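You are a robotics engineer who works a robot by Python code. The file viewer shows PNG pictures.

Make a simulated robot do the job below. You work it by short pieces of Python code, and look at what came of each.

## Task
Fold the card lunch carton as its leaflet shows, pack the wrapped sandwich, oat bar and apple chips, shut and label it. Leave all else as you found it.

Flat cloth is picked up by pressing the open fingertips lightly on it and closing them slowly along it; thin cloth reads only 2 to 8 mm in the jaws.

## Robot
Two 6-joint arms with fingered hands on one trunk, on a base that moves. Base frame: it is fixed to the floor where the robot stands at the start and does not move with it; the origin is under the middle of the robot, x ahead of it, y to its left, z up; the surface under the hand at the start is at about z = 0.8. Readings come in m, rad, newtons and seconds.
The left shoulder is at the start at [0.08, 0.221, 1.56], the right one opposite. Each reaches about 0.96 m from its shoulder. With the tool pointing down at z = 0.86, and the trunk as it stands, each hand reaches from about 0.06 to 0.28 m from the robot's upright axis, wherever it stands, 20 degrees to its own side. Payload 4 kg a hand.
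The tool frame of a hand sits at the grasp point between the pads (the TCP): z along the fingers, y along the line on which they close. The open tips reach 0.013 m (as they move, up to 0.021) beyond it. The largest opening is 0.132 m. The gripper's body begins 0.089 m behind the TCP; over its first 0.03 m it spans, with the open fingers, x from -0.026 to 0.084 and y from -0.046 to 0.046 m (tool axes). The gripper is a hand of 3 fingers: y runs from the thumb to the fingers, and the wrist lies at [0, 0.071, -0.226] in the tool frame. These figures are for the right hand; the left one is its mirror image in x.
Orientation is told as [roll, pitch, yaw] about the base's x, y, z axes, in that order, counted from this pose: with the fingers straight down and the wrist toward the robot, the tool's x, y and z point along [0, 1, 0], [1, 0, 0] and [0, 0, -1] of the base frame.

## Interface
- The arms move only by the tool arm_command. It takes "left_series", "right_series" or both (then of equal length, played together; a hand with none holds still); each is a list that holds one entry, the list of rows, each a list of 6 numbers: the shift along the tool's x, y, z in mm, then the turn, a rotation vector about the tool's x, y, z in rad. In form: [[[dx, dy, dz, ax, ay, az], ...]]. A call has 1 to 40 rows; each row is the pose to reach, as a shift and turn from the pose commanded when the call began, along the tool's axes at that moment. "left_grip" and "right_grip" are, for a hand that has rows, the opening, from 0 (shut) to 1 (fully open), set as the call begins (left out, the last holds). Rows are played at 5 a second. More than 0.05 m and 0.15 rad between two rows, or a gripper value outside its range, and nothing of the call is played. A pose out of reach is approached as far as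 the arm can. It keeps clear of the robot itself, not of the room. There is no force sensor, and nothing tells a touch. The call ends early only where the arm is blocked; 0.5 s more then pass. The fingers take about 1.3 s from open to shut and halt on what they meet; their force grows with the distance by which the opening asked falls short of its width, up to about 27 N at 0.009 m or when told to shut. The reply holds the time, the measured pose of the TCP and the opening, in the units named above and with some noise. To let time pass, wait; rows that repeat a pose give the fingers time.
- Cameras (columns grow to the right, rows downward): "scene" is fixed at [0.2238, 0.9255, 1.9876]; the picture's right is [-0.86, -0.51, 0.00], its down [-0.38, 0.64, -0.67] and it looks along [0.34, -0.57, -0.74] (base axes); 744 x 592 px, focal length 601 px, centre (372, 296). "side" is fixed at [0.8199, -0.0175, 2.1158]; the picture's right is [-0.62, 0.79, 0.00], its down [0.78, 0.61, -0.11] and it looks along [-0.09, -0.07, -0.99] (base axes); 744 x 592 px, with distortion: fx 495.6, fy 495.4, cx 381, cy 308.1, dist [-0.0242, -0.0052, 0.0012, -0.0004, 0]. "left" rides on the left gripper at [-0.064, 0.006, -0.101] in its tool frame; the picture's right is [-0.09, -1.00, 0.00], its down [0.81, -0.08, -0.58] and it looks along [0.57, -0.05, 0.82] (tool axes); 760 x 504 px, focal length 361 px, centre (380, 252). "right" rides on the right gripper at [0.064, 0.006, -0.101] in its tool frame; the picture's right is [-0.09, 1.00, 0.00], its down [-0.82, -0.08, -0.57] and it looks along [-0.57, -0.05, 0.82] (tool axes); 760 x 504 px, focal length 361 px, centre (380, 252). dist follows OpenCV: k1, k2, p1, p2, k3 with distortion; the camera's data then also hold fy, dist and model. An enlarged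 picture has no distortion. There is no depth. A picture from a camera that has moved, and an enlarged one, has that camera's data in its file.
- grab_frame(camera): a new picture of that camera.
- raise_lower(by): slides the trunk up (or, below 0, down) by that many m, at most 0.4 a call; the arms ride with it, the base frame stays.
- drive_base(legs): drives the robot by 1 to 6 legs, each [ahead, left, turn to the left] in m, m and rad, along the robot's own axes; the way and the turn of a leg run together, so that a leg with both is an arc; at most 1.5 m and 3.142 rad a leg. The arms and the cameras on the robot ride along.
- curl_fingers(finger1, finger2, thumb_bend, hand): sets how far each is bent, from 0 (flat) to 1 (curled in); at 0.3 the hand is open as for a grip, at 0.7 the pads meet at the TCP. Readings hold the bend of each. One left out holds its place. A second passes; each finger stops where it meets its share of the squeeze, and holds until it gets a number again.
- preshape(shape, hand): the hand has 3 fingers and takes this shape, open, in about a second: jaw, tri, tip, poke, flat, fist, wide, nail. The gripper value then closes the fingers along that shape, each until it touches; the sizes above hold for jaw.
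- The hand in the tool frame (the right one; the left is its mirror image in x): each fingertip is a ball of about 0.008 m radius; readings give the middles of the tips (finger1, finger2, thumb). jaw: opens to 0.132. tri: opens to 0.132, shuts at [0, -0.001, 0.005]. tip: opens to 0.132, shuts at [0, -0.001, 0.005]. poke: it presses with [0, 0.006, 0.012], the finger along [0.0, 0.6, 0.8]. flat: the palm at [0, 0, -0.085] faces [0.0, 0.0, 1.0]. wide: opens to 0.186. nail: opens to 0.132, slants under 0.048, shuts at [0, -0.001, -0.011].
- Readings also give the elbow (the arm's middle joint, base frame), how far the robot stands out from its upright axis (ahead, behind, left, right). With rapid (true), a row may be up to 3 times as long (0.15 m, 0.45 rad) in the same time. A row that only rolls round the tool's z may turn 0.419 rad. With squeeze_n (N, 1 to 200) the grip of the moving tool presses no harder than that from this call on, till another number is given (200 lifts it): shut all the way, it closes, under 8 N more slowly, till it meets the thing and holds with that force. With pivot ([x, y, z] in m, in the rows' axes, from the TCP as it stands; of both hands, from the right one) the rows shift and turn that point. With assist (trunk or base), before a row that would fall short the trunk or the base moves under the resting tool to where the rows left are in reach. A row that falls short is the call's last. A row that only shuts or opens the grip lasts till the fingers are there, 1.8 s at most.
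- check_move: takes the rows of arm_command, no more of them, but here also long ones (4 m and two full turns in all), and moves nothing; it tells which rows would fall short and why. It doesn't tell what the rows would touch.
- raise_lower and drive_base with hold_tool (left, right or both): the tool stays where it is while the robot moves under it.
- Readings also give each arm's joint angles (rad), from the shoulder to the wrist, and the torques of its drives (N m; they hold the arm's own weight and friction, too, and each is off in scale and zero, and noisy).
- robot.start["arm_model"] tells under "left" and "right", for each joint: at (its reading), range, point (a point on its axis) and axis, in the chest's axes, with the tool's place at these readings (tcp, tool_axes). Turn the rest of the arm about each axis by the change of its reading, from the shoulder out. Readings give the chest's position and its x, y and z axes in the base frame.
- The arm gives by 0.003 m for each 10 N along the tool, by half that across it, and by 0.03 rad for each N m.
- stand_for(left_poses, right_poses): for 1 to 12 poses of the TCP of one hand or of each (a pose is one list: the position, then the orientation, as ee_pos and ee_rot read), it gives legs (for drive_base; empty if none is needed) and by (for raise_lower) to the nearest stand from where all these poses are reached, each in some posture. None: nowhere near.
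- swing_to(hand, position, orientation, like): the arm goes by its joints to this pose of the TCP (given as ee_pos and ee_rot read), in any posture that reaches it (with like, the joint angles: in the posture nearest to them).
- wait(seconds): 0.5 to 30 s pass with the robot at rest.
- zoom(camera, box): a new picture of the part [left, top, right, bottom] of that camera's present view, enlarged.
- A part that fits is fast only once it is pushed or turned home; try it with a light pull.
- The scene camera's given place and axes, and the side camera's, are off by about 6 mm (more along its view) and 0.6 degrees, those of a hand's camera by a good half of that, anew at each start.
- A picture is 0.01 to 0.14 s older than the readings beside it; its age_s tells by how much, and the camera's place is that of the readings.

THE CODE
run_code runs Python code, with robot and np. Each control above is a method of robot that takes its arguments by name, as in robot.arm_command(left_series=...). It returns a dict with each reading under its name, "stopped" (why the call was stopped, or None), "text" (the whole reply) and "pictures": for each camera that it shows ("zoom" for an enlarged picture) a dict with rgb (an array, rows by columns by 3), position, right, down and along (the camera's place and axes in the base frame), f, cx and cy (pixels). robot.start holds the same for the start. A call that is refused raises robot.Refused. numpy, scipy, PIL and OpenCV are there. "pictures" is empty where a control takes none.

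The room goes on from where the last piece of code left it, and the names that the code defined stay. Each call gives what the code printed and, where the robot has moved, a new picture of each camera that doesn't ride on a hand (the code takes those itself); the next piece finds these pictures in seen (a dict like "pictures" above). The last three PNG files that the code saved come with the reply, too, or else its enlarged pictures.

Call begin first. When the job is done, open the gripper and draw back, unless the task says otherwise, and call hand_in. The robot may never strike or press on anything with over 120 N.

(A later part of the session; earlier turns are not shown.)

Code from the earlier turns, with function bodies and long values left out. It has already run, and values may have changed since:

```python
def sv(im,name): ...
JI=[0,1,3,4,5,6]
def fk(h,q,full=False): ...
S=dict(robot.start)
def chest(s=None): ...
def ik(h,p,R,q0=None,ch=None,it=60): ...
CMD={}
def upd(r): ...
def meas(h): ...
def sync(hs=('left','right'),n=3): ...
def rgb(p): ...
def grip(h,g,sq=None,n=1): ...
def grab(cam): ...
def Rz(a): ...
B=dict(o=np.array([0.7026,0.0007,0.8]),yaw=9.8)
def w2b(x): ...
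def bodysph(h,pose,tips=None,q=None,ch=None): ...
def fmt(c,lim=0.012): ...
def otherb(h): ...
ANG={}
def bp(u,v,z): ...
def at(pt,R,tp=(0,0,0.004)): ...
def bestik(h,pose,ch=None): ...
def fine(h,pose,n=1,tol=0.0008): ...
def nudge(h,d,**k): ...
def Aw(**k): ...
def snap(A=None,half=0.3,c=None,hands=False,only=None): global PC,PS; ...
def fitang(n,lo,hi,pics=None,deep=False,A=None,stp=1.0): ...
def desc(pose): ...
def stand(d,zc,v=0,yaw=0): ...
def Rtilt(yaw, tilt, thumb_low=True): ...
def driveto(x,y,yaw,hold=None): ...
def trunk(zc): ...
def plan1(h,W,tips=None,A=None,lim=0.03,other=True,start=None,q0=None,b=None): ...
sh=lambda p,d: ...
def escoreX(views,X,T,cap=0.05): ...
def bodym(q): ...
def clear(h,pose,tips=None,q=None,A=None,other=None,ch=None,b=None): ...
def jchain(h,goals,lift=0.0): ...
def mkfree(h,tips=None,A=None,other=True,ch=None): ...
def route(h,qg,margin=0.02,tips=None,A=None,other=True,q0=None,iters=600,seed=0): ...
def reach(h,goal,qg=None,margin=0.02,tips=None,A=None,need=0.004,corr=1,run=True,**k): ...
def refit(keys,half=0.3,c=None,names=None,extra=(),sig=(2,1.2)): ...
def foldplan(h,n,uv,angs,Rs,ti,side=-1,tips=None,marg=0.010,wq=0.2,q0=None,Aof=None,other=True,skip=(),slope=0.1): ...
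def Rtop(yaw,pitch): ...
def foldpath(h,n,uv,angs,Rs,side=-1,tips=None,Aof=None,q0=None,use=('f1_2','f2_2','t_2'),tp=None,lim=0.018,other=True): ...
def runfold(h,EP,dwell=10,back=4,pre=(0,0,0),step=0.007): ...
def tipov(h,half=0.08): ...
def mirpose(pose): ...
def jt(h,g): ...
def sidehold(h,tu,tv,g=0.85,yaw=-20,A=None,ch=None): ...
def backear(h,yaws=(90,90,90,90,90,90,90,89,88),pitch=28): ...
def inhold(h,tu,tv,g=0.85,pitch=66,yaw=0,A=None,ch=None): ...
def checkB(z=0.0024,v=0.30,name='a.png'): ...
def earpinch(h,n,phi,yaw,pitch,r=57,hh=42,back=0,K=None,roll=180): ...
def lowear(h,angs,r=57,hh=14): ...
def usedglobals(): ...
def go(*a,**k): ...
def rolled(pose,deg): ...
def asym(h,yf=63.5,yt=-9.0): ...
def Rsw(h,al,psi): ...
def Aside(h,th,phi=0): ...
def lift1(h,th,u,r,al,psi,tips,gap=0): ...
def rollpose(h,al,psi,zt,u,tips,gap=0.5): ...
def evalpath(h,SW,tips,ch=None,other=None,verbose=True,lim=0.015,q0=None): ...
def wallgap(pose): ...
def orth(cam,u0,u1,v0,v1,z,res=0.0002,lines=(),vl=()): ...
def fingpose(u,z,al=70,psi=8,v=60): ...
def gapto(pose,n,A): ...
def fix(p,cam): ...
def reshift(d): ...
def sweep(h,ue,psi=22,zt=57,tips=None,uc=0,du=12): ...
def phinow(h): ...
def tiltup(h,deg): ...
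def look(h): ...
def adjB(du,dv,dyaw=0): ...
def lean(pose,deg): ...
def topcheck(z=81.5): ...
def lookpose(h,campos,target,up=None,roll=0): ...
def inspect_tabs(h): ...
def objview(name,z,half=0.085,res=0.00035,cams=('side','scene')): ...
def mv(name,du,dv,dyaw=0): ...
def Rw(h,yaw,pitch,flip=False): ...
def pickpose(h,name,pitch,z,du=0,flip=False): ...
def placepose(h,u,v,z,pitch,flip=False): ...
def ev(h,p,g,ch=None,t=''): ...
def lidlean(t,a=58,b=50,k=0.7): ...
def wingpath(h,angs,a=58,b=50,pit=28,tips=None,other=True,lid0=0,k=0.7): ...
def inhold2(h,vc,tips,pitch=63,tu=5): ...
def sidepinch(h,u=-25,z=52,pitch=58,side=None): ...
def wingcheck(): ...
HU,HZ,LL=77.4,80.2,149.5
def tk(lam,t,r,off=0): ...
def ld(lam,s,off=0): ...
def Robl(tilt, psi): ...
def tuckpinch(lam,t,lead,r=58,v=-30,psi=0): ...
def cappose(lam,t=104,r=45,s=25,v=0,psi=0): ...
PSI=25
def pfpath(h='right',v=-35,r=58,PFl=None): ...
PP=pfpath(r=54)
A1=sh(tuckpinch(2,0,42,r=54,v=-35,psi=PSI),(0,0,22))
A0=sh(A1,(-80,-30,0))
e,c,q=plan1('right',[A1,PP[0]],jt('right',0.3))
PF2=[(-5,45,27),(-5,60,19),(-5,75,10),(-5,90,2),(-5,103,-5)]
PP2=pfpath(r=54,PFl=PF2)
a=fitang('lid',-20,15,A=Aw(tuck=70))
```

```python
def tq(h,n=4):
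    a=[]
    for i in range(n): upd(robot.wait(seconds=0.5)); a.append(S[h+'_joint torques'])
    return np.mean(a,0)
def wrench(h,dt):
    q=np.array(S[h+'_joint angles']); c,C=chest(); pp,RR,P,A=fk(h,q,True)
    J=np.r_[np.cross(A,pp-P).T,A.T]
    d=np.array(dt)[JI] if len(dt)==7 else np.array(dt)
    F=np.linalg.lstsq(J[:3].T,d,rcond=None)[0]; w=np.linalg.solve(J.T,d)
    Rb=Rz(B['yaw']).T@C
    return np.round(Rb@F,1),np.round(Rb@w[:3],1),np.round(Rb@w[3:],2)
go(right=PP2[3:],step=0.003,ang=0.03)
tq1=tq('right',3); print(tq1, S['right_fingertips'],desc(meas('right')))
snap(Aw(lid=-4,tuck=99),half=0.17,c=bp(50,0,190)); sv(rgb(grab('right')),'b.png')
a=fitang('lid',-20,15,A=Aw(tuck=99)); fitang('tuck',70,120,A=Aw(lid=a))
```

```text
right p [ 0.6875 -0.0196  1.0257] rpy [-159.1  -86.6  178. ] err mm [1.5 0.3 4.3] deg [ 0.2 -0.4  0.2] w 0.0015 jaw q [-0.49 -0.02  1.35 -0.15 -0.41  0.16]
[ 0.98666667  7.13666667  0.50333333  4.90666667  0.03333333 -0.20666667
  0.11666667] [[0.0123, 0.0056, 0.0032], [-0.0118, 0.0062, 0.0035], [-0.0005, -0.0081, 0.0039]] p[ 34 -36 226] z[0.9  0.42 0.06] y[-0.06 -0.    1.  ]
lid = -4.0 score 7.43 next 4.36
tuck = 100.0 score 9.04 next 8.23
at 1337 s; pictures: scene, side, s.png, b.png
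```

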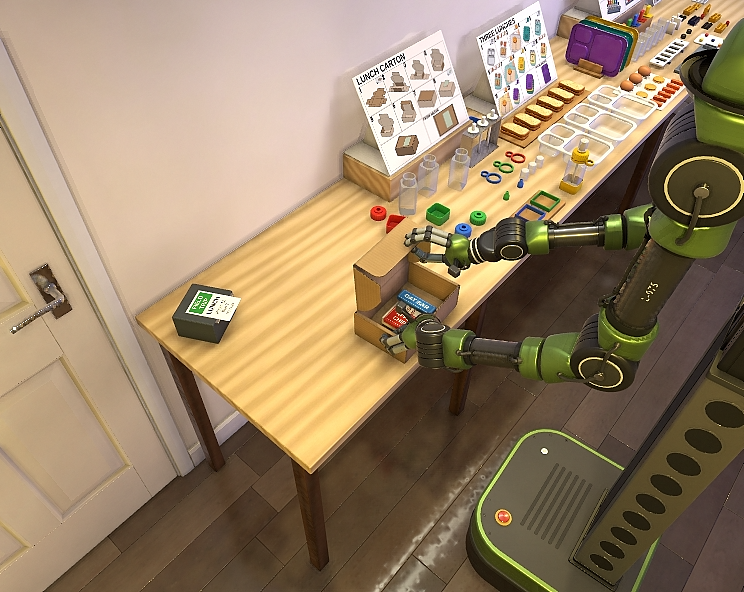

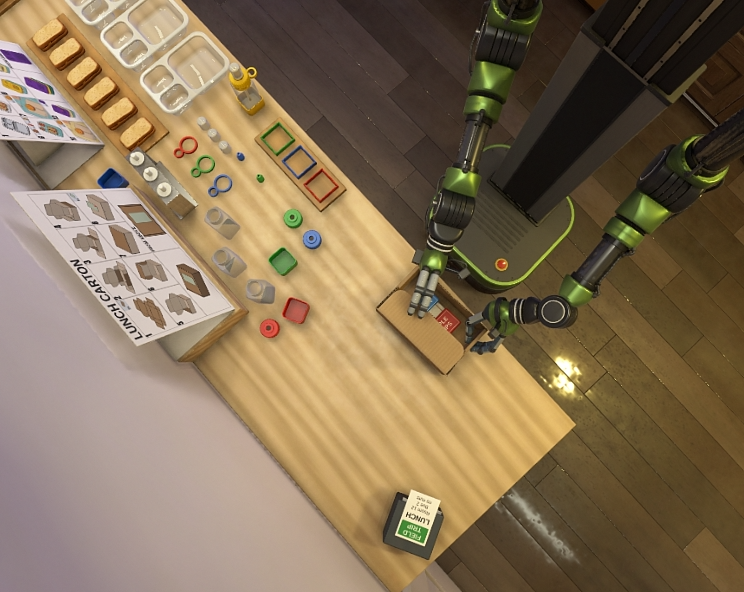

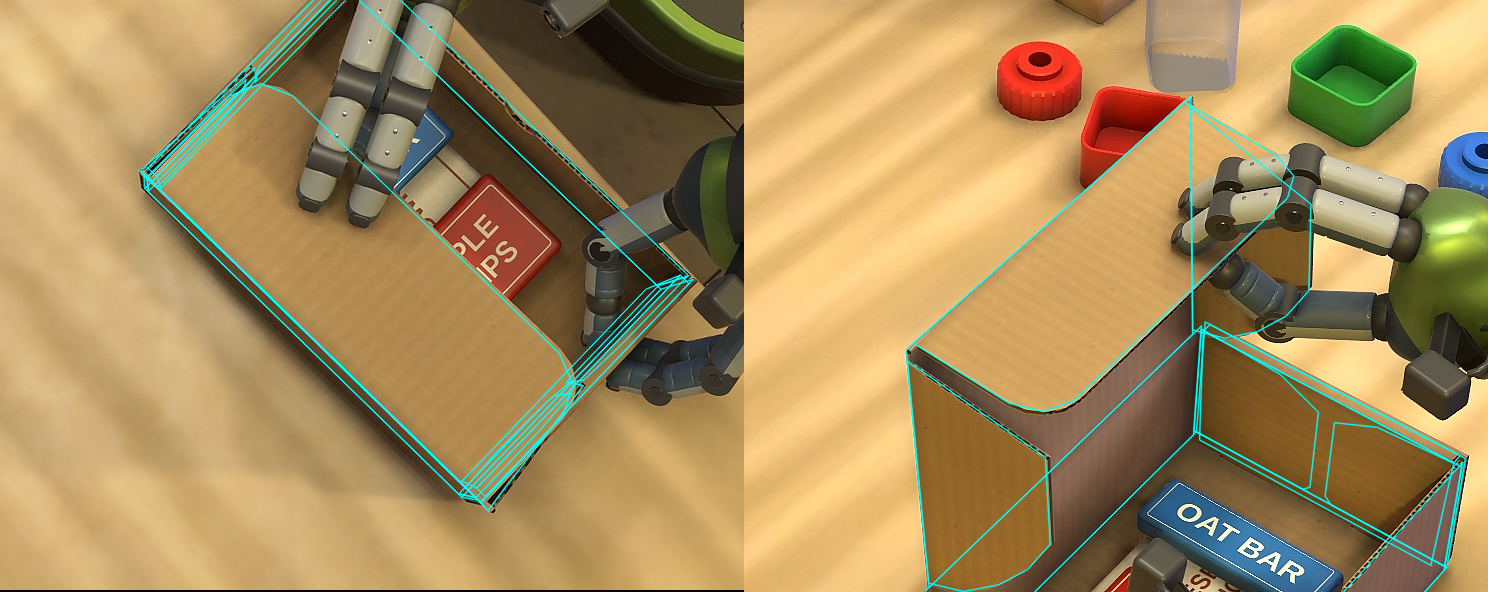

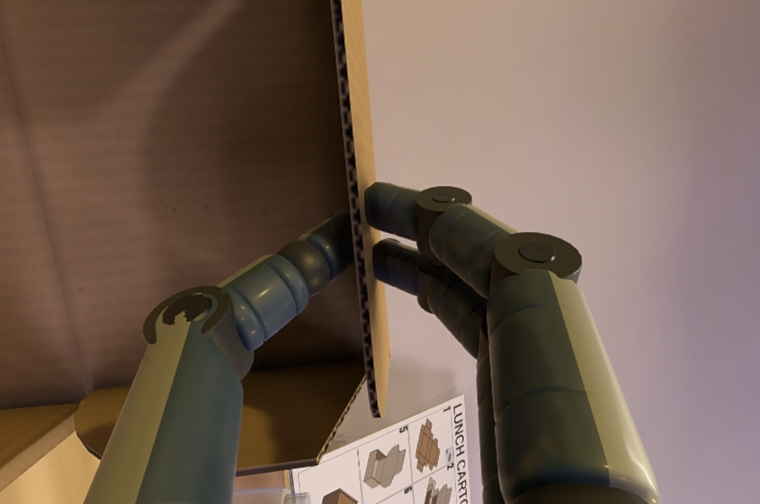

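```python
PB=[tuckpinch(-2,88,0,r=54,v=-35,psi=PSI),tuckpinch(1,73,2,r=54,v=-35,psi=PSI)]
go(right=PB,step=0.005,ang=0.04)
grip('right',0.3,200)
p_=CMD['right']; go(right=(p_[0]-p_[1][:,2]*0.06,p_[1]),step=0.015)
upd(robot.wait(seconds=2))
snap(Aw(lid=1,tuck=70),half=0.17,c=bp(50,0,190))
a=fitang('lid',-20,15,A=Aw(tuck=70)); b_=fitang('tuck',50,100,A=Aw(lid=a)); ANG.update(lid=a,tuck=b_)
```

```text
right p [ 0.6733 -0.0205  1.0463] rpy [ 24.9 -76.   -5.8] err mm [ 1.1 -2.1  0.8] deg [-0.   0.   0.3] w 0.0013 jaw q [-0.48 -0.04  1.62  0.06 -0.92  0.07]
right grip 0.3 [[0.0121, 0.0284, 0.0052], [-0.0126, 0.0284, 0.0043], [-0.0002, -0.0291, 0.0033]] [0.58, 0.58, 0.58] 0.0395 None
right p [ 0.6166 -0.0402  1.0576] rpy [ 25.2 -76.   -6.3] err mm [-0.4 -2.3 -1.1] deg [0.1 0.  0.1] w 0.0395 jaw q [-0.48 -0.2   1.81  0.06 -0.95  0.07]
lid = 1.0 score 7.37 next 2.25
tuck = 72.0 score 8.99 next 7.18
at 1345 s; pictures: scene, side, s.png
```

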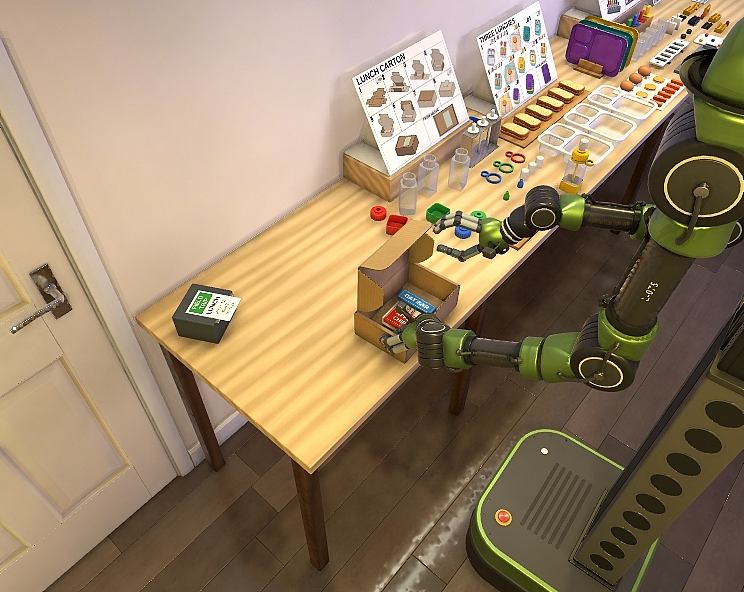

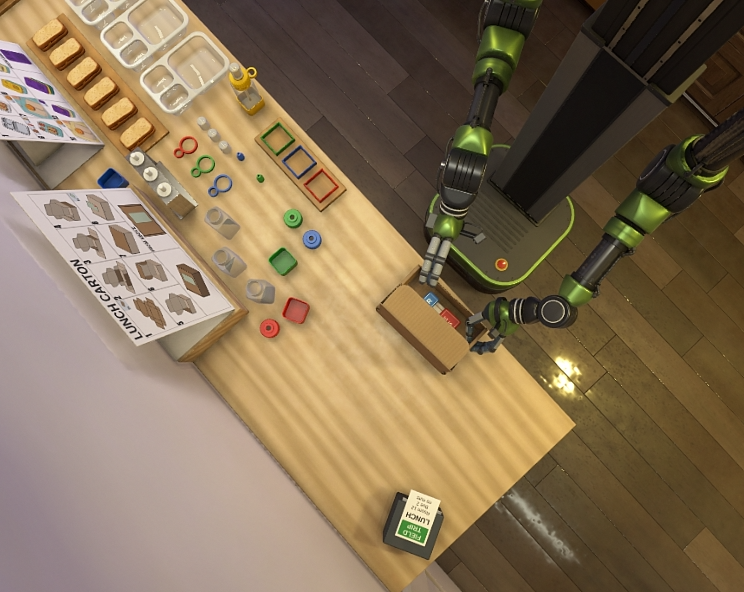

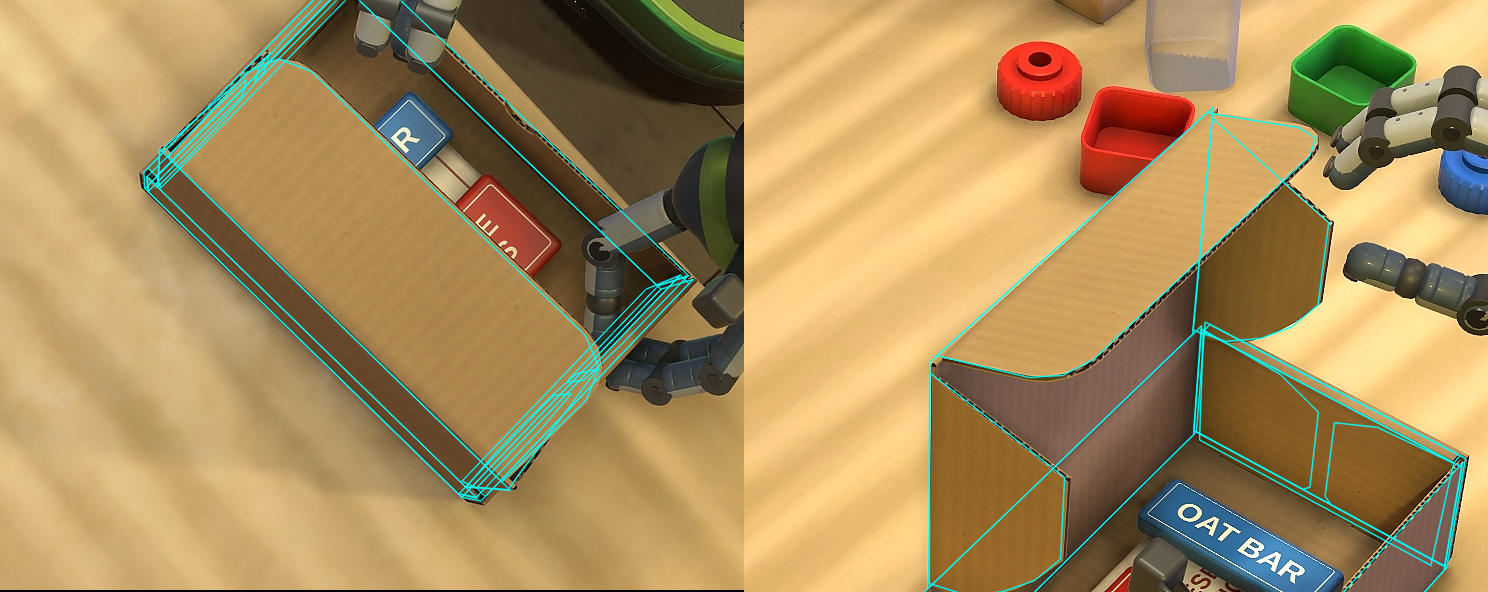

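```python
GC=0.36; TC=jt('right',GC); print(TC)
def thumbpose(lam,t,r,tilt,v,psi=0,tips=None):
    th=tk(lam,t,r,9.2); return at(bp(th[0],v,th[1]),Robl(tilt,psi),(tips or TC)[2])
def captilt(lam,t,r,psi=0,tips=None):
    tips=np.array(tips or TC); best=None
    for tl in np.arange(80,-40,-0.25):
        p,R=thumbpose(lam,t,r,tl,0,psi,tips.tolist()); f=np.array([w2b(p+R@x)*1000 for x in tips[:2]])
        a=np.radians(lam); off=(f[:,0]-HU)*np.cos(a)+(f[:,2]-HZ)*np.sin(a); s=LL-(-(f[:,0]-HU)*np.sin(a)+(f[:,2]-HZ)*np.cos(a))
        if off.min()<=9.2 and s.min()>0: return tl,np.round(s,0),np.round(off,1)
for r_ in(38,42,46):
    for psi in(0,15): print(r_,psi,captilt(60,105,r_,psi))
CP=[(1,72,50,32),(8,78,49,32),(16,84,48,30),(26,90,46,28),(36,96,44,26),(46,101,43,25),(54,104,42,23),(60,105,42,28),(68,105,42,36)]
def blockpose(yaw,tilt,v,z,tips):
    R=Rtilt(yaw,tilt); p,R=at(bp(100,v,z),R,np.mean(tips,0)); X,r,l=bodysph('left',(p,R),tips); Xb=np.array([w2b(x) for x in X])*1000; r=r*1000
    dv=np.maximum(Xb[:,1]-117.3,0); dz=np.maximum(Xb[:,2]-80,0); k=dv**2+dz**2<r**2
    gap=Xb[k,0]-78.4-np.sqrt(r[k]**2-dv[k]**2-dz[k]**2); i=gap.argmin()
    return sh((p,R),(-gap[i],0,0)),np.array(l)[k][i],np.round(Xb[k][i])
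TB=jt('left',0.1)
for d,zc,v in((0.57,1.578,-0.085),(0.52,1.578,-0.04),(0.50,1.578,0.0),(0.50,1.53,0.0)):
    ch=stand(d,zc,v); print('stand',d,zc,v)
    for psi in(0,15):
        o=[]
        for x in CP[::2]:
            q,e,m=bestik('right',thumbpose(*x,v=55,psi=psi),ch); o.append('%.0f/%.2f'%(e*1000,m))
        print('  R',psi,o)
    for yaw in(-70,-80,-90):
        for tilt in(35,50,65):
            pz,ll,c=blockpose(yaw,tilt,90,58,TB); q,e,m=bestik('left',pz,ch)
            print('  L',yaw,tilt,ll,c,'%.0f/%.2f'%(e*1000,m),fmt(clear('left',pz,TB,q,None,None,ch),0.008))
```

```text
[[0.012, 0.03226, 0.005], [-0.012, 0.03226, 0.005], [0.0, -0.03226, 0.004]]
38 0 (np.float64(19.25), array([44., 44.]), array([9.1, 9.1]))
38 15 (np.float64(21.75), array([39., 44.]), array([12.9,  9.1]))
42 0 (np.float64(24.75), array([40., 40.]), array([9.2, 9.2]))
42 15 (np.float64(27.25), array([35., 40.]), array([12.5,  9.1]))
46 0 (np.float64(31.0), array([35., 35.]), array([9.1, 9.1]))
46 15 (np.float64(33.5), array([30., 35.]), array([11.9,  9.1]))
stand 0.57 1.578 -0.085
  R 0 ['0/0.24', '0/0.22', '0/0.28', '0/0.39', '0/0.60']
  R 15 ['0/0.27', '0/0.27', '0/0.32', '0/0.41', '0/0.67']
  L -70 35 t_2 [ 90. 118.  53.] 31/0.49 wL:-9(f1_0) lid:-9(f1_0) SL:0(t_2) K:1(t_2) eKL:1(t_2) iL:6(t_2)
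  L -70 50 t_2 [ 88. 123.  47.] 35/0.56 lid:-10(f1_0) wL:-10(f1_0) SL:-0(t_2) K:0(f1_2) eKL:1(t_2) iL:6(t_2)
  L -70 65 f1_2 [88. 87. 79.] 59/0.47 lid:-8(f1_1) wL:-8(f1_1) K:-0(f1_2) SL:1(t_2) eKL:2(t_2) iL:7(t_2)
  L -80 35 f1_2 [90. 79. 76.] 41/0.45 lid:-6(f1_0) wL:-6(f1_0) K:-0(f1_2) SL:5(t_2) eKL:5(t_2)
  L -80 50 f1_2 [89. 84. 78.] 51/0.54 lid:-5(f1_0) wL:-5(f1_0) K:-0(f1_2) SL:6(t_2) eKL:6(t_2)
  L -80 65 f1_2 [88. 89. 79.] 77/0.51 lid:-4(f1_1) wL:-4(f1_1) K:-0(f1_2) SL:7(t_2) eKL:7(t_2)
  L -90 35 f1_2 [88. 81. 76.] 52/0.45 lid:-2(f1_0) wL:-1(f1_0) K:-0(f1_2)
  L -90 50 f1_2 [88. 86. 78.] 69/0.51 lid:-2(f1_0) wL:-2(f1_0) K:-0(f1_2)
  L -90 65 f1_2 [88. 91. 79.] 92/0.56 lid:-1(f1_1) wL:-1(f1_1) K:-0(f1_2)
stand 0.52 1.578 -0.04
  R 0 ['0/0.09', '0/0.10', '0/0.15', '0/0.25', '0/0.50']
  R 15 ['0/0.15', '0/0.17', '0/0.23', '0/0.31', '0/0.60']
  L -70 35 t_2 [ 90. 118.  53.] 0/0.45 wL:-9(f1_0) lid:-9(f1_0) SL:0(t_2) K:1(t_2) eKL:1(t_2) iL:6(t_2)
  L -70 50 t_2 [ 88. 123.  47.] 0/0.18 lid:-10(f1_0) wL:-10(f1_0) SL:-0(t_2) K:0(f1_2) eKL:1(t_2) iL:6(t_2)
  L -70 65 f1_2 [88. 87. 79.] 23/0.50 lid:-8(f1_1) wL:-8(f1_1) K:-0(f1_2) SL:1(t_2) eKL:2(t_2) iL:7(t_2)
  L -80 35 f1_2 [90. 79. 76.] 2/0.14 lid:-6(f1_0) wL:-6(f1_0) K:-0(f1_2) SL:5(t_2) eKL:5(t_2)
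  L -80 50 f1_2 [89. 84. 78.] 18/0.40 lid:-5(f1_0) wL:-5(f1_0) K:-0(f1_2) SL:6(t_2) eKL:6(t_2)
  L -80 65 f1_2 [88. 89. 79.] 42/0.50 lid:-4(f1_1) wL:-4(f1_1) K:-0(f1_2) SL:7(t_2) eKL:7(t_2)
  L -90 35 f1_2 [88. 81. 76.] 16/0.40 lid:-2(f1_0) wL:-1(f1_0) K:-0(f1_2)
  L -90 50 f1_2 [88. 86. 78.] 35/0.40 lid:-2(f1_0) wL:-2(f1_0) K:-0(f1_2)
  L -90 65 f1_2 [88. 91. 79.] 61/0.49 lid:-1(f1_1) wL:-1(f1_1) K:-0(f1_2)
stand 0.5 1.578 0.0
  R 0 ['0/0.03', '0/0.04', '0/0.10', '0/0.19', '0/0.47']
  R 15 ['0/0.09', '0/0.12', '0/0.18', '0/0.27', '0/0.57']
  L -70 35 t_2 [ 90. 118.  53.] 0/0.64 wL:-9(f1_0) lid:-9(f1_0) SL:0(t_2) K:1(t_2) eKL:1(t_2) iL:6(t_2)
  L -70 50 t_2 [ 88. 123.  47.] 0/0.58 lid:-10(f1_0) wL:-10(f1_0) SL:-0(t_2) K:0(f1_2) eKL:1(t_2) iL:6(t_2)
  L -70 65 f1_2 [88. 87. 79.] 8/0.40 lid:-8(f1_1) wL:-8(f1_1) K:-0(f1_2) SL:1(t_2) eKL:2(t_2) iL:7(t_2)
  L -80 35 f1_2 [90. 79. 76.] 0/0.51 lid:-6(f1_0) wL:-6(f1_0) K:-0(f1_2) SL:5(t_2) eKL:5(t_2)
  L -80 50 f1_2 [89. 84. 78.] 1/0.18 lid:-5(f1_0) wL:-5(f1_0) K:-0(f1_2) SL:6(t_2) eKL:6(t_2)
  L -80 65 f1_2 [88. 89. 79.] 26/0.54 lid:-4(f1_1) wL:-4(f1_1) K:-0(f1_2) SL:7(t_2) eKL:7(t_2)
  L -90 35 f1_2 [88. 81. 76.] 1/0.18 lid:-2(f1_0) wL:-1(f1_0) K:-0(f1_2)
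  L -90 50 f1_2 [88. 86. 78.] 18/0.51 lid:-2(f1_0) wL:-2(f1_0) K:-0(f1_2)
  L -90 65 f1_2 [88. 91. 79.] 44/0.53 lid:-1(f1_1) wL:-1(f1_1) K:-0(f1_2)
stand 0.5 1.53 0.0
  R 0 ['40/0.00', '34/0.00', '12/0.00', '0/0.05', '0/0.32']
  R 15 ['13/0.00', '4/0.00', '0/0.05', '0/0.13', '0/0.43']
  L -70 35 t_2 [ 90. 118.  53.] 0/0.62 wL:-9(f1_0) lid:-9(f1_0) SL:0(t_2) K:1(t_2) eKL:1(t_2) iL:6(t_2)
  L -70 50 t_2 [ 88. 123.  47.] 0/0.78 lid:-10(f1_0) wL:-10(f1_0) SL:-0(t_2) K:0(f1_2) eKL:1(t_2) iL:6(t_2)
  L -70 65 f1_2 [88. 87. 79.] 0/0.73 lid:-8(f1_1) wL:-8(f1_1) K:-0(f1_2) SL:1(t_2) eKL:2(t_2) iL:7(t_2)
  L -80 35 f1_2 [90. 79. 76.] 0/0.66 lid:-6(f1_0) wL:-6(f1_0) K:-0(f1_2) SL:5(t_2) eKL:5(t_2)
  L -80 50 f1_2 [89. 84. 78.] 0/0.78 lid:-5(f1_0) wL:-5(f1_0) K:-0(f1_2) SL:6(t_2) eKL:6(t_2)
  L -80 65 f1_2 [88. 89. 79.] 0/0.45 lid:-4(f1_1) wL:-4(f1_1) K:-0(f1_2) SL:7(t_2) eKL:7(t_2)
  L -90 35 f1_2 [88. 81. 76.] 0/0.71 lid:-2(f1_0) wL:-1(f1_0) K:-0(f1_2)
  L -90 50 f1_2 [88. 86. 78.] 0/0.58 lid:-2(f1_0) wL:-2(f1_0) K:-0(f1_2)
  L -90 65 f1_2 [88. 91. 79.] 15/0.51 lid:-1(f1_1) wL:-1(f1_1) K:-0(f1_2)
at 1345 s; pictures: none, as the robot has not moved
```

```python
CP=[(1,72,50,42),(11,78,49,40),(20,82,48,37),(30,86,46,34),(38,94,44,31),(46,101,43,28),(54,104,42,24),(60,105,42,28),(68,105,42,36)]
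for d,zc,v in((0.50,1.578,-0.03),(0.48,1.578,-0.03),(0.48,1.578,-0.06),(0.46,1.578,-0.06),(0.48,1.56,-0.06)):
    ch=stand(d,zc,v); print('stand',d,zc,v)
    for psi in(15,25):
        o=[]
        for x in CP[::2]:
            q,e,m=bestik('right',thumbpose(*x,v=50,psi=psi),ch); o.append('%.0f/%.2f/%.0f'%(e*1000,m,bodym(q)*1000))
        print('  R',psi,o)
    for yaw,tilt in((-80,25),(-80,35),(-88,25),(-88,35)):
        pz,ll,c=blockpose(yaw,tilt,88,50,TB); q,e,m=bestik('left',pz,ch); q2,e2,m2=bestik('left',sh(pz,(15,0,0)),ch)
        Xl=bodysph('left',pz,TB,q,ch); mc=[]
        for x in CP[3::2]:
            pr=thumbpose(*x,v=50,psi=20); qr,_,_=bestik('right',pr,ch); cc=clear('right',pr,TC,qr,Aw(lid=x[0],tuck=x[1]),Xl,ch); mc.append(round(cc['other'][0]*1000))
        print('  L',yaw,tilt,ll,c,'%.0f/%.2f back15: %.0f/%.2f'%(e*1000,m,e2*1000,m2),fmt(clear('left',pz,TB,q,Aw(lid=30,tuck=86),None,ch),0.008),'mutual',mc)
```

```text
stand 0.5 1.578 -0.03
  R 15 ['0/0.25/323', '0/0.25/310', '0/0.28/305', '0/0.30/312', '0/0.58/300']
  R 25 ['0/0.30/291', '0/0.30/275', '0/0.33/270', '0/0.35/278', '0/0.63/265']
  L -80 25 f1_2 [90. 77. 54.] 0/0.44 back15: 5/0.07 wL:-8(cam) lid:-6(cam) K:-0(f1_2) SL:4(t_2) eKL:5(t_2) mutual [27, 43, 42]
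  L -80 35 f1_1 [90. 75. 81.] 0/0.43 back15: 5/0.07 K:-0(f1_1) lid:-0(f1_1) SL:5(t_2) eKL:5(t_2) mutual [45, 61, 56]
  L -88 25 f1_1 [89. 72. 79.] 0/0.27 back15: 13/0.34 K:-0(f1_1) lid:-0(f1_1) wL:1(cam) mutual [41, 55, 54]
  L -88 35 f1_1 [88. 77. 81.] 3/0.12 back15: 17/0.40 K:-0(f1_1) lid:-0(f1_1) mutual [66, 73, 69]
stand 0.48 1.578 -0.03
  R 15 ['0/0.24/317', '0/0.24/304', '0/0.28/300', '0/0.30/305', '0/0.59/297']
  R 25 ['0/0.29/283', '0/0.30/268', '0/0.33/264', '0/0.35/270', '0/0.64/260']
  L -80 25 f1_2 [90. 77. 54.] 0/0.65 back15: 0/0.50 wL:-8(cam) lid:-6(cam) K:-0(f1_2) SL:4(t_2) eKL:5(t_2) mutual [18, 42, 42]
  L -80 35 f1_1 [90. 75. 81.] 0/0.65 back15: 0/0.50 K:-0(f1_1) lid:-0(f1_1) SL:5(t_2) eKL:5(t_2) mutual [39, 56, 56]
  L -88 25 f1_1 [89. 72. 79.] 0/0.59 back15: 0/0.39 K:-0(f1_1) lid:-0(f1_1) wL:1(cam) mutual [24, 49, 54]
  L -88 35 f1_1 [88. 77. 81.] 0/0.53 back15: 0/0.26 K:-0(f1_1) lid:-0(f1_1) mutual [44, 66, 69]
stand 0.48 1.578 -0.06
  R 15 ['0/0.27/345', '0/0.27/334', '0/0.30/330', '0/0.33/335', '0/0.60/329']
  R 25 ['0/0.32/311', '0/0.33/298', '0/0.36/294', '0/0.38/300', '0/0.67/292']
  L -80 25 f1_2 [90. 77. 54.] 0/0.68 back15: 0/0.54 wL:-8(cam) lid:-6(cam) K:-0(f1_2) SL:4(t_2) eKL:5(t_2) mutual [10, 35, 42]
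  L -80 35 f1_1 [90. 75. 81.] 0/0.65 back15: 0/0.51 K:-0(f1_1) lid:-0(f1_1) SL:5(t_2) eKL:5(t_2) mutual [29, 49, 56]
  L -88 25 f1_1 [89. 72. 79.] 0/0.61 back15: 0/0.44 K:-0(f1_1) lid:-0(f1_1) wL:1(cam) mutual [14, 42, 54]
  L -88 35 f1_1 [88. 77. 81.] 0/0.54 back15: 0/0.28 K:-0(f1_1) lid:-0(f1_1) mutual [35, 60, 69]
stand 0.46 1.578 -0.06
  R 15 ['0/0.26/340', '0/0.26/330', '0/0.30/327', '0/0.33/331', '0/0.61/328']
  R 25 ['0/0.32/305', '0/0.33/293', '0/0.37/289', '0/0.39/294', '0/0.68/289']
  L -80 25 f1_2 [90. 77. 54.] 0/0.72 back15: 0/0.71 wL:-8(cam) lid:-6(cam) K:-0(f1_2) SL:4(t_2) eKL:5(t_2) mutual [6, 28, 42]
  L -80 35 f1_1 [90. 75. 81.] 0/0.80 back15: 0/0.69 K:-0(f1_1) lid:-0(f1_1) SL:5(t_2) eKL:5(t_2) mutual [25, 43, 56]
  L -88 25 f1_1 [89. 72. 79.] 0/0.77 back15: 0/0.66 K:-0(f1_1) lid:-0(f1_1) wL:1(cam) mutual [8, 34, 54]
  L -88 35 f1_1 [88. 77. 81.] 0/0.71 back15: 0/0.59 K:-0(f1_1) lid:-0(f1_1) mutual [27, 51, 69]
stand 0.48 1.56 -0.06
  R 15 ['0/0.22/349', '0/0.22/336', '0/0.25/331', '0/0.28/334', '0/0.55/327']
  R 25 ['0/0.27/314', '0/0.28/300', '0/0.31/294', '0/0.34/299', '0/0.62/289']
  L -80 25 f1_2 [90. 77. 54.] 0/0.69 back15: 0/0.69 wL:-8(cam) lid:-6(cam) K:-0(f1_2) SL:4(t_2) eKL:5(t_2) mutual [3, 24, 42]
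  L -80 35 f1_1 [90. 75. 81.] 0/0.77 back15: 0/0.68 K:-0(f1_1) lid:-0(f1_1) SL:5(t_2) eKL:5(t_2) mutual [23, 40, 56]
  L -88 25 f1_1 [89. 72. 79.] 0/0.74 back15: 0/0.63 K:-0(f1_1) lid:-0(f1_1) wL:1(cam) mutual [4, 29, 54]
  L -88 35 f1_1 [88. 77. 81.] 0/0.70 back15: 0/0.56 K:-0(f1_1) lid:-0(f1_1) mutual [25, 47, 69]
at 1345 s; pictures: none, as the robot has not moved
```

```python
nudge('left',[0,0,2]); grip('left',0.3,200); sync('left',1)
WL=[sh(CMD['left'],(-25,0,55))]; WL.append(sh(WL[0],(-40,130,40)))
WR=[sh(CMD['right'],(-90,-30,60))]
e,c,q=plan1('left',WL,jt('left',0.3)); e2,c2,q=plan1('right',WR,jt('right',0.3))
assert min(c,c2)>0.003 and max(e,e2)<0.002
go(left=WL,step=0.02); go(right=WR)
pB=bp(-480,-30,0); driveto(pB[0],pB[1],B['yaw'])
print(desc(CMD['left']),desc(CMD['right']))
grip('left',0.1); grip('right',GC)
topcheck()
```

```text
left p [0.6383 0.137  0.8659] rpy [-43.1   0.   83.7] err mm [-0.3 -0.6  1.2] deg [-0.  -0.1 -0. ] w 0.0063 jaw q [ 0.14 -0.08  1.25  1.12 -0.92  0.52]
left grip 0.3 [[-0.0125, 0.0279, 0.005], [0.0121, 0.0282, 0.0048], [0.0006, -0.0288, 0.0044]] [0.58, 0.58, 0.58] 0.0395 None
l e0 m0.54 dq0.05 [ 0.6 -0.2  1.7  1.  -1.5  0.5] SL:15(f1_2) pL:15(f1_2) F:16(t_1) iL:16(t_2) eFL:18(f2_2)
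r e0 m0.40 dq0.04 [-0.6 -0.4  2.2 -0.  -1.1  0.2] 
left p [0.5879 0.2732 0.9598] rpy [-43.1   0.1  83.6] err mm [ 0.2  0.3 -1.5] deg [-0. -0. -0.] w 0.0397 jaw q [ 0.63 -0.21  1.66  0.98 -1.47  0.53]
right p [ 0.5248 -0.059   1.1177] rpy [ 24.9 -75.9  -6. ] err mm [ 0.6 -1.1 -1. ] deg [-0.   0.1  0.2] w 0.0395 jaw q [-0.56 -0.45  2.17 -0.   -1.06  0.17]
drive None [0.1697, 0.0436, -0.108]
p[-13 295 160] z[ 0.68 -0.   -0.73] y[ 0.  1. -0.] p[-41 -41 319] z[ 0.88  0.42 -0.22] y[ 0.24 -0.    0.97]
left grip 0.1 [[-0.0114, 0.0127, 0.0048], [0.0124, 0.0131, 0.006], [-0.0004, -0.0137, 0.0041]] [0.67, 0.66, 0.67] 0.0118 None
right grip 0.36 [[0.0122, 0.0308, 0.0045], [-0.012, 0.0307, 0.0047], [0.0001, -0.0329, 0.0044]] [0.56, 0.56, 0.56] 0.0469 None
at 1357 s; pictures: scene, side, a.png
```

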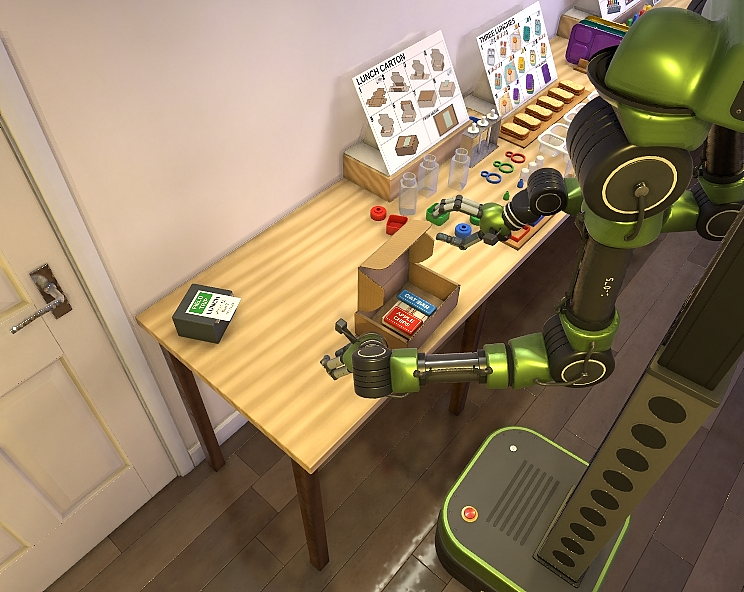

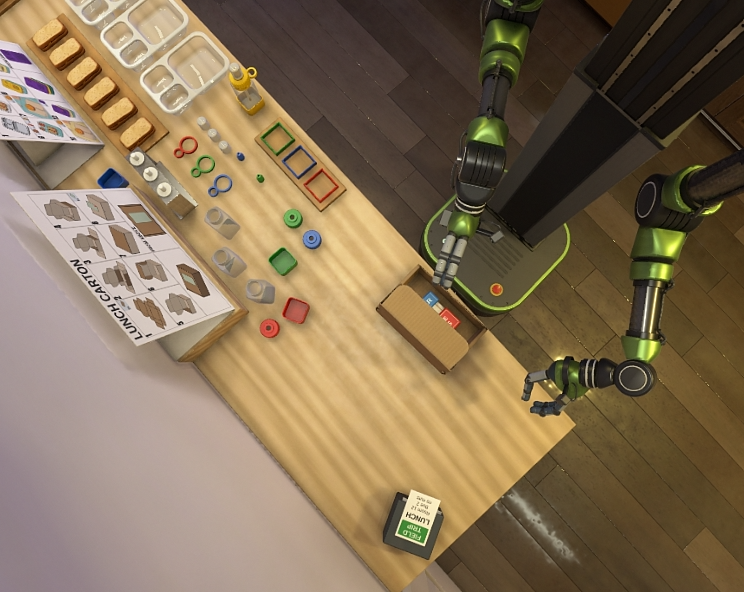

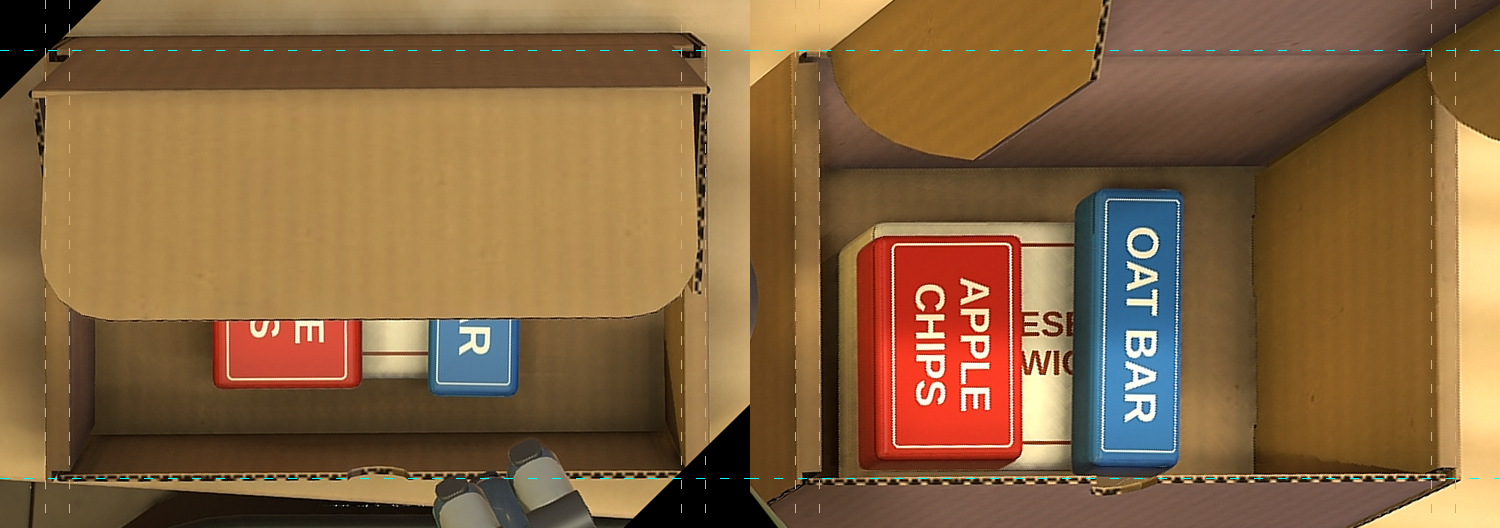

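```python
adjB(0.3,-1.0,0)
TB=S['left_fingertips']; TC=S['right_fingertips']; PSI=20; VC=45
BL,ll,c=blockpose(-86,38,88,48,TB); print(desc(BL),ll,c)
BLw=sh(BL,(8,85,30))
_=reach('left',BLw,tips=TB)
fine('left',BLw)
T0=thumbpose(*CP[0],v=VC,psi=PSI); T0a=sh(T0,(0,0,25))
_=reach('right',T0a,tips=TC)
fine('right',T0a)
q=None
for x in CP:
    pr=thumbpose(*x,v=VC,psi=PSI); q,e,m=ik('right',*pr,q); print(x,'e%.0f m%.2f'%(e*1000,m),fmt(clear('right',pr,TC,q,Aw(lid=x[0],tuck=x[1]),otherb('right')),0.03))
sv(tipov('right',0.08),'a.png'); sv(tipov('left',0.08),'b.png')
```

```text
p[98 95 49] z[ 0.04 -0.61 -0.79] y[ 0.05 -0.79  0.62] f1_1 [89. 78. 80.]
l e0 m0.55 dq0.06 [ 0.1  0.5  0.7 -0.  -1.2 -1.6] 
left p [0.7832 0.186  0.8798] rpy [ -0.1 -38.4 -92.1] err mm [ 0.9 -0.2  0.6] deg [-0.4  0.1  0.1] w 0.0125 jaw q [ 0.14  0.47  0.73 -0.03 -1.2  -1.63]
left p [0.7824 0.1853 0.8794] rpy [  0.  -37.8 -92. ] err mm [ 0.1 -0.9  0.2] deg [ 0.2 -0.   0.2] w 0.0125 jaw q [ 0.13  0.46  0.74 -0.04 -1.2  -1.62]
r e0 m0.19 dq0.05 [-0.5  0.2  1.8  0.2 -1.8  0.4] tuck:23(t_2)
right p [0.7143 0.056  1.1037] rpy [ 20.3 -42.   -6.5] err mm [ 1.  -0.9  0.5] deg [ 0.3 -0.  -0.1] w 0.0471 jaw q [-0.53  0.14  1.82  0.23 -1.82  0.38]
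right p [0.7136 0.057  1.103 ] rpy [ 19.2 -41.9  -5.8] err mm [ 0.3  0.1 -0.2] deg [-0.6  0.1 -0.1] w 0.0471 jaw q [-0.54  0.15  1.82  0.22 -1.83  0.38]
(1, 72, 50, 42) e0 m0.26 tuck:-1(t_2)
(11, 78, 49, 40) e0 m0.27 tuck:-1(t_2)
(20, 82, 48, 37) e0 m0.27 tuck:-1(t_2) lid:25(f2_2)
(30, 86, 46, 34) e0 m0.28 tuck:-0(t_2) lid:13(f2_2)
(38, 94, 44, 31) e0 m0.30 tuck:-0(t_2) lid:8(f2_2)
(46, 101, 43, 28) e0 m0.32 tuck:-0(t_2) lid:5(f2_2)
(54, 104, 42, 24) e0 m0.32 tuck:-0(t_2) lid:0(f2_2)
(60, 105, 42, 28) e0 m0.42 lid:-1(f2_2) tuck:-0(t_2) F:27(t_2)
(68, 105, 42, 36) e0 m0.61 lid:-1(f2_2) tuck:-0(t_2) F:6(t_2)
at 1375 s; pictures: scene, side, a.png, b.png
```

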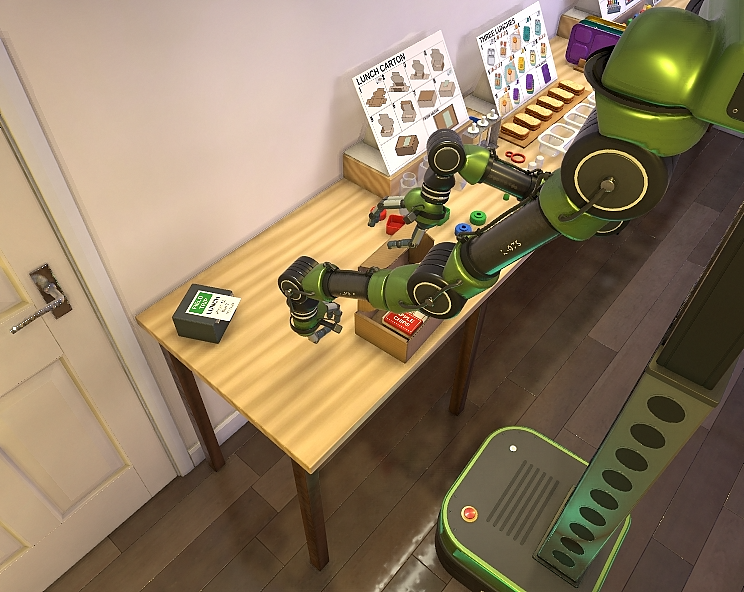

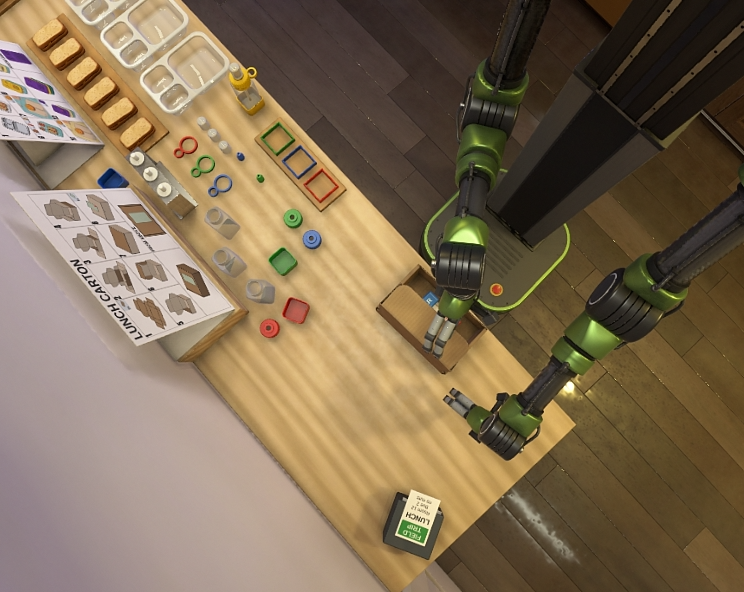

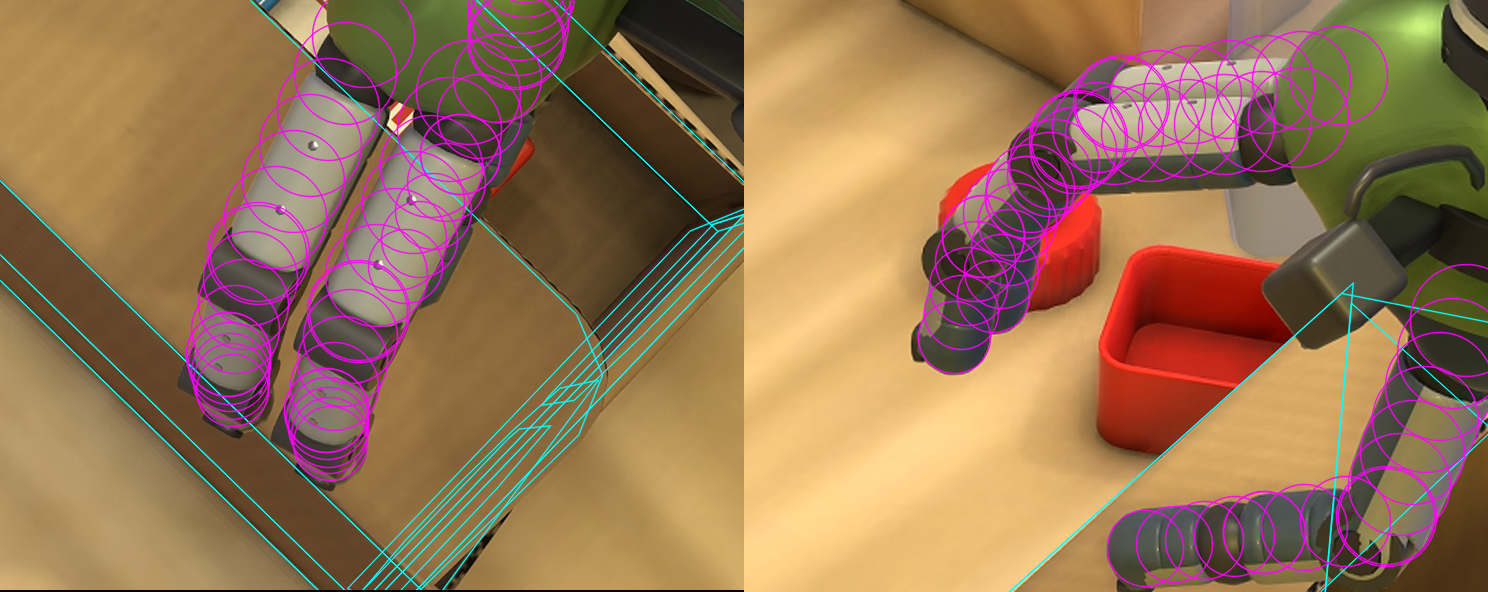

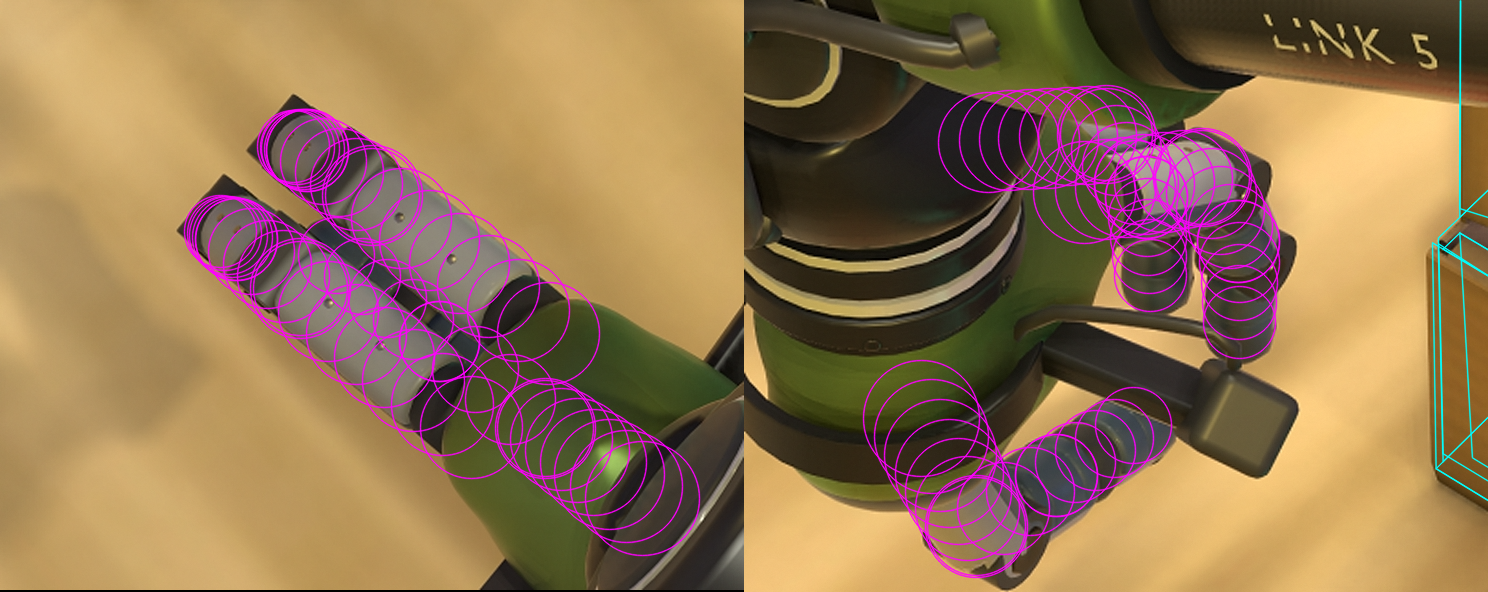

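```python
CP=[(1,72,50,33),(11,78,49,31),(20,82,48,29),(30,86,46,27),(38,94,44,26),(46,101,43,25),(54,104,42,24),(60,105,42,28),(68,105,42,36)]
def cpp(i): return thumbpose(*CP[i],v=VC,psi=PSI)
W_=[sh(cpp(0),(0,0,6))]+[cpp(i) for i in range(4)]
e,c,q=plan1('right',W_,TC)
assert e<0.002
go(right=W_[:1],step=0.01); go(right=W_[1:],step=0.005)
print(S['right_fingertips'])
def look2(lam,t):
    snap(Aw(lid=lam,tuck=t),half=0.16,c=bp(0,0,130)); sv(rgb(grab('right')),'b.png')
    a=fitang('lid',lam-18,lam+10,A=Aw(tuck=t)); b_=fitang('tuck',t-20,t+20,A=Aw(lid=a)); return a,b_
look2(30,86)
```

```text
r e0 m0.12 dq0.08 [-0.5  0.1  1.7  0.4 -1.8  0.4] tuck:-10(f2_1)
right p [0.7151 0.0565 1.0797] rpy [ 19.4 -33.   -5.9] err mm [-1.9  0.  -0.8] deg [-0.5  0.1 -0. ] w 0.0471 jaw q [-0.49  0.22  1.7   0.32 -1.9   0.39]
right p [0.6464 0.0658 1.019 ] rpy [ 19.5 -26.8  -6. ] err mm [-0.7  1.7  2.6] deg [-0.4  0.3  0.1] w 0.0471 jaw q [-0.55  0.09  1.69  0.37 -1.84  0.45]
[[0.0122, 0.0308, 0.0045], [-0.012, 0.0307, 0.0047], [0.0001, -0.0329, 0.0044]]
lid = 28.0 score 2.93 next 2.59
tuck = 86.0 score 4.04 next 3.59
at 1381 s; pictures: scene, side, s.png, b.png
```

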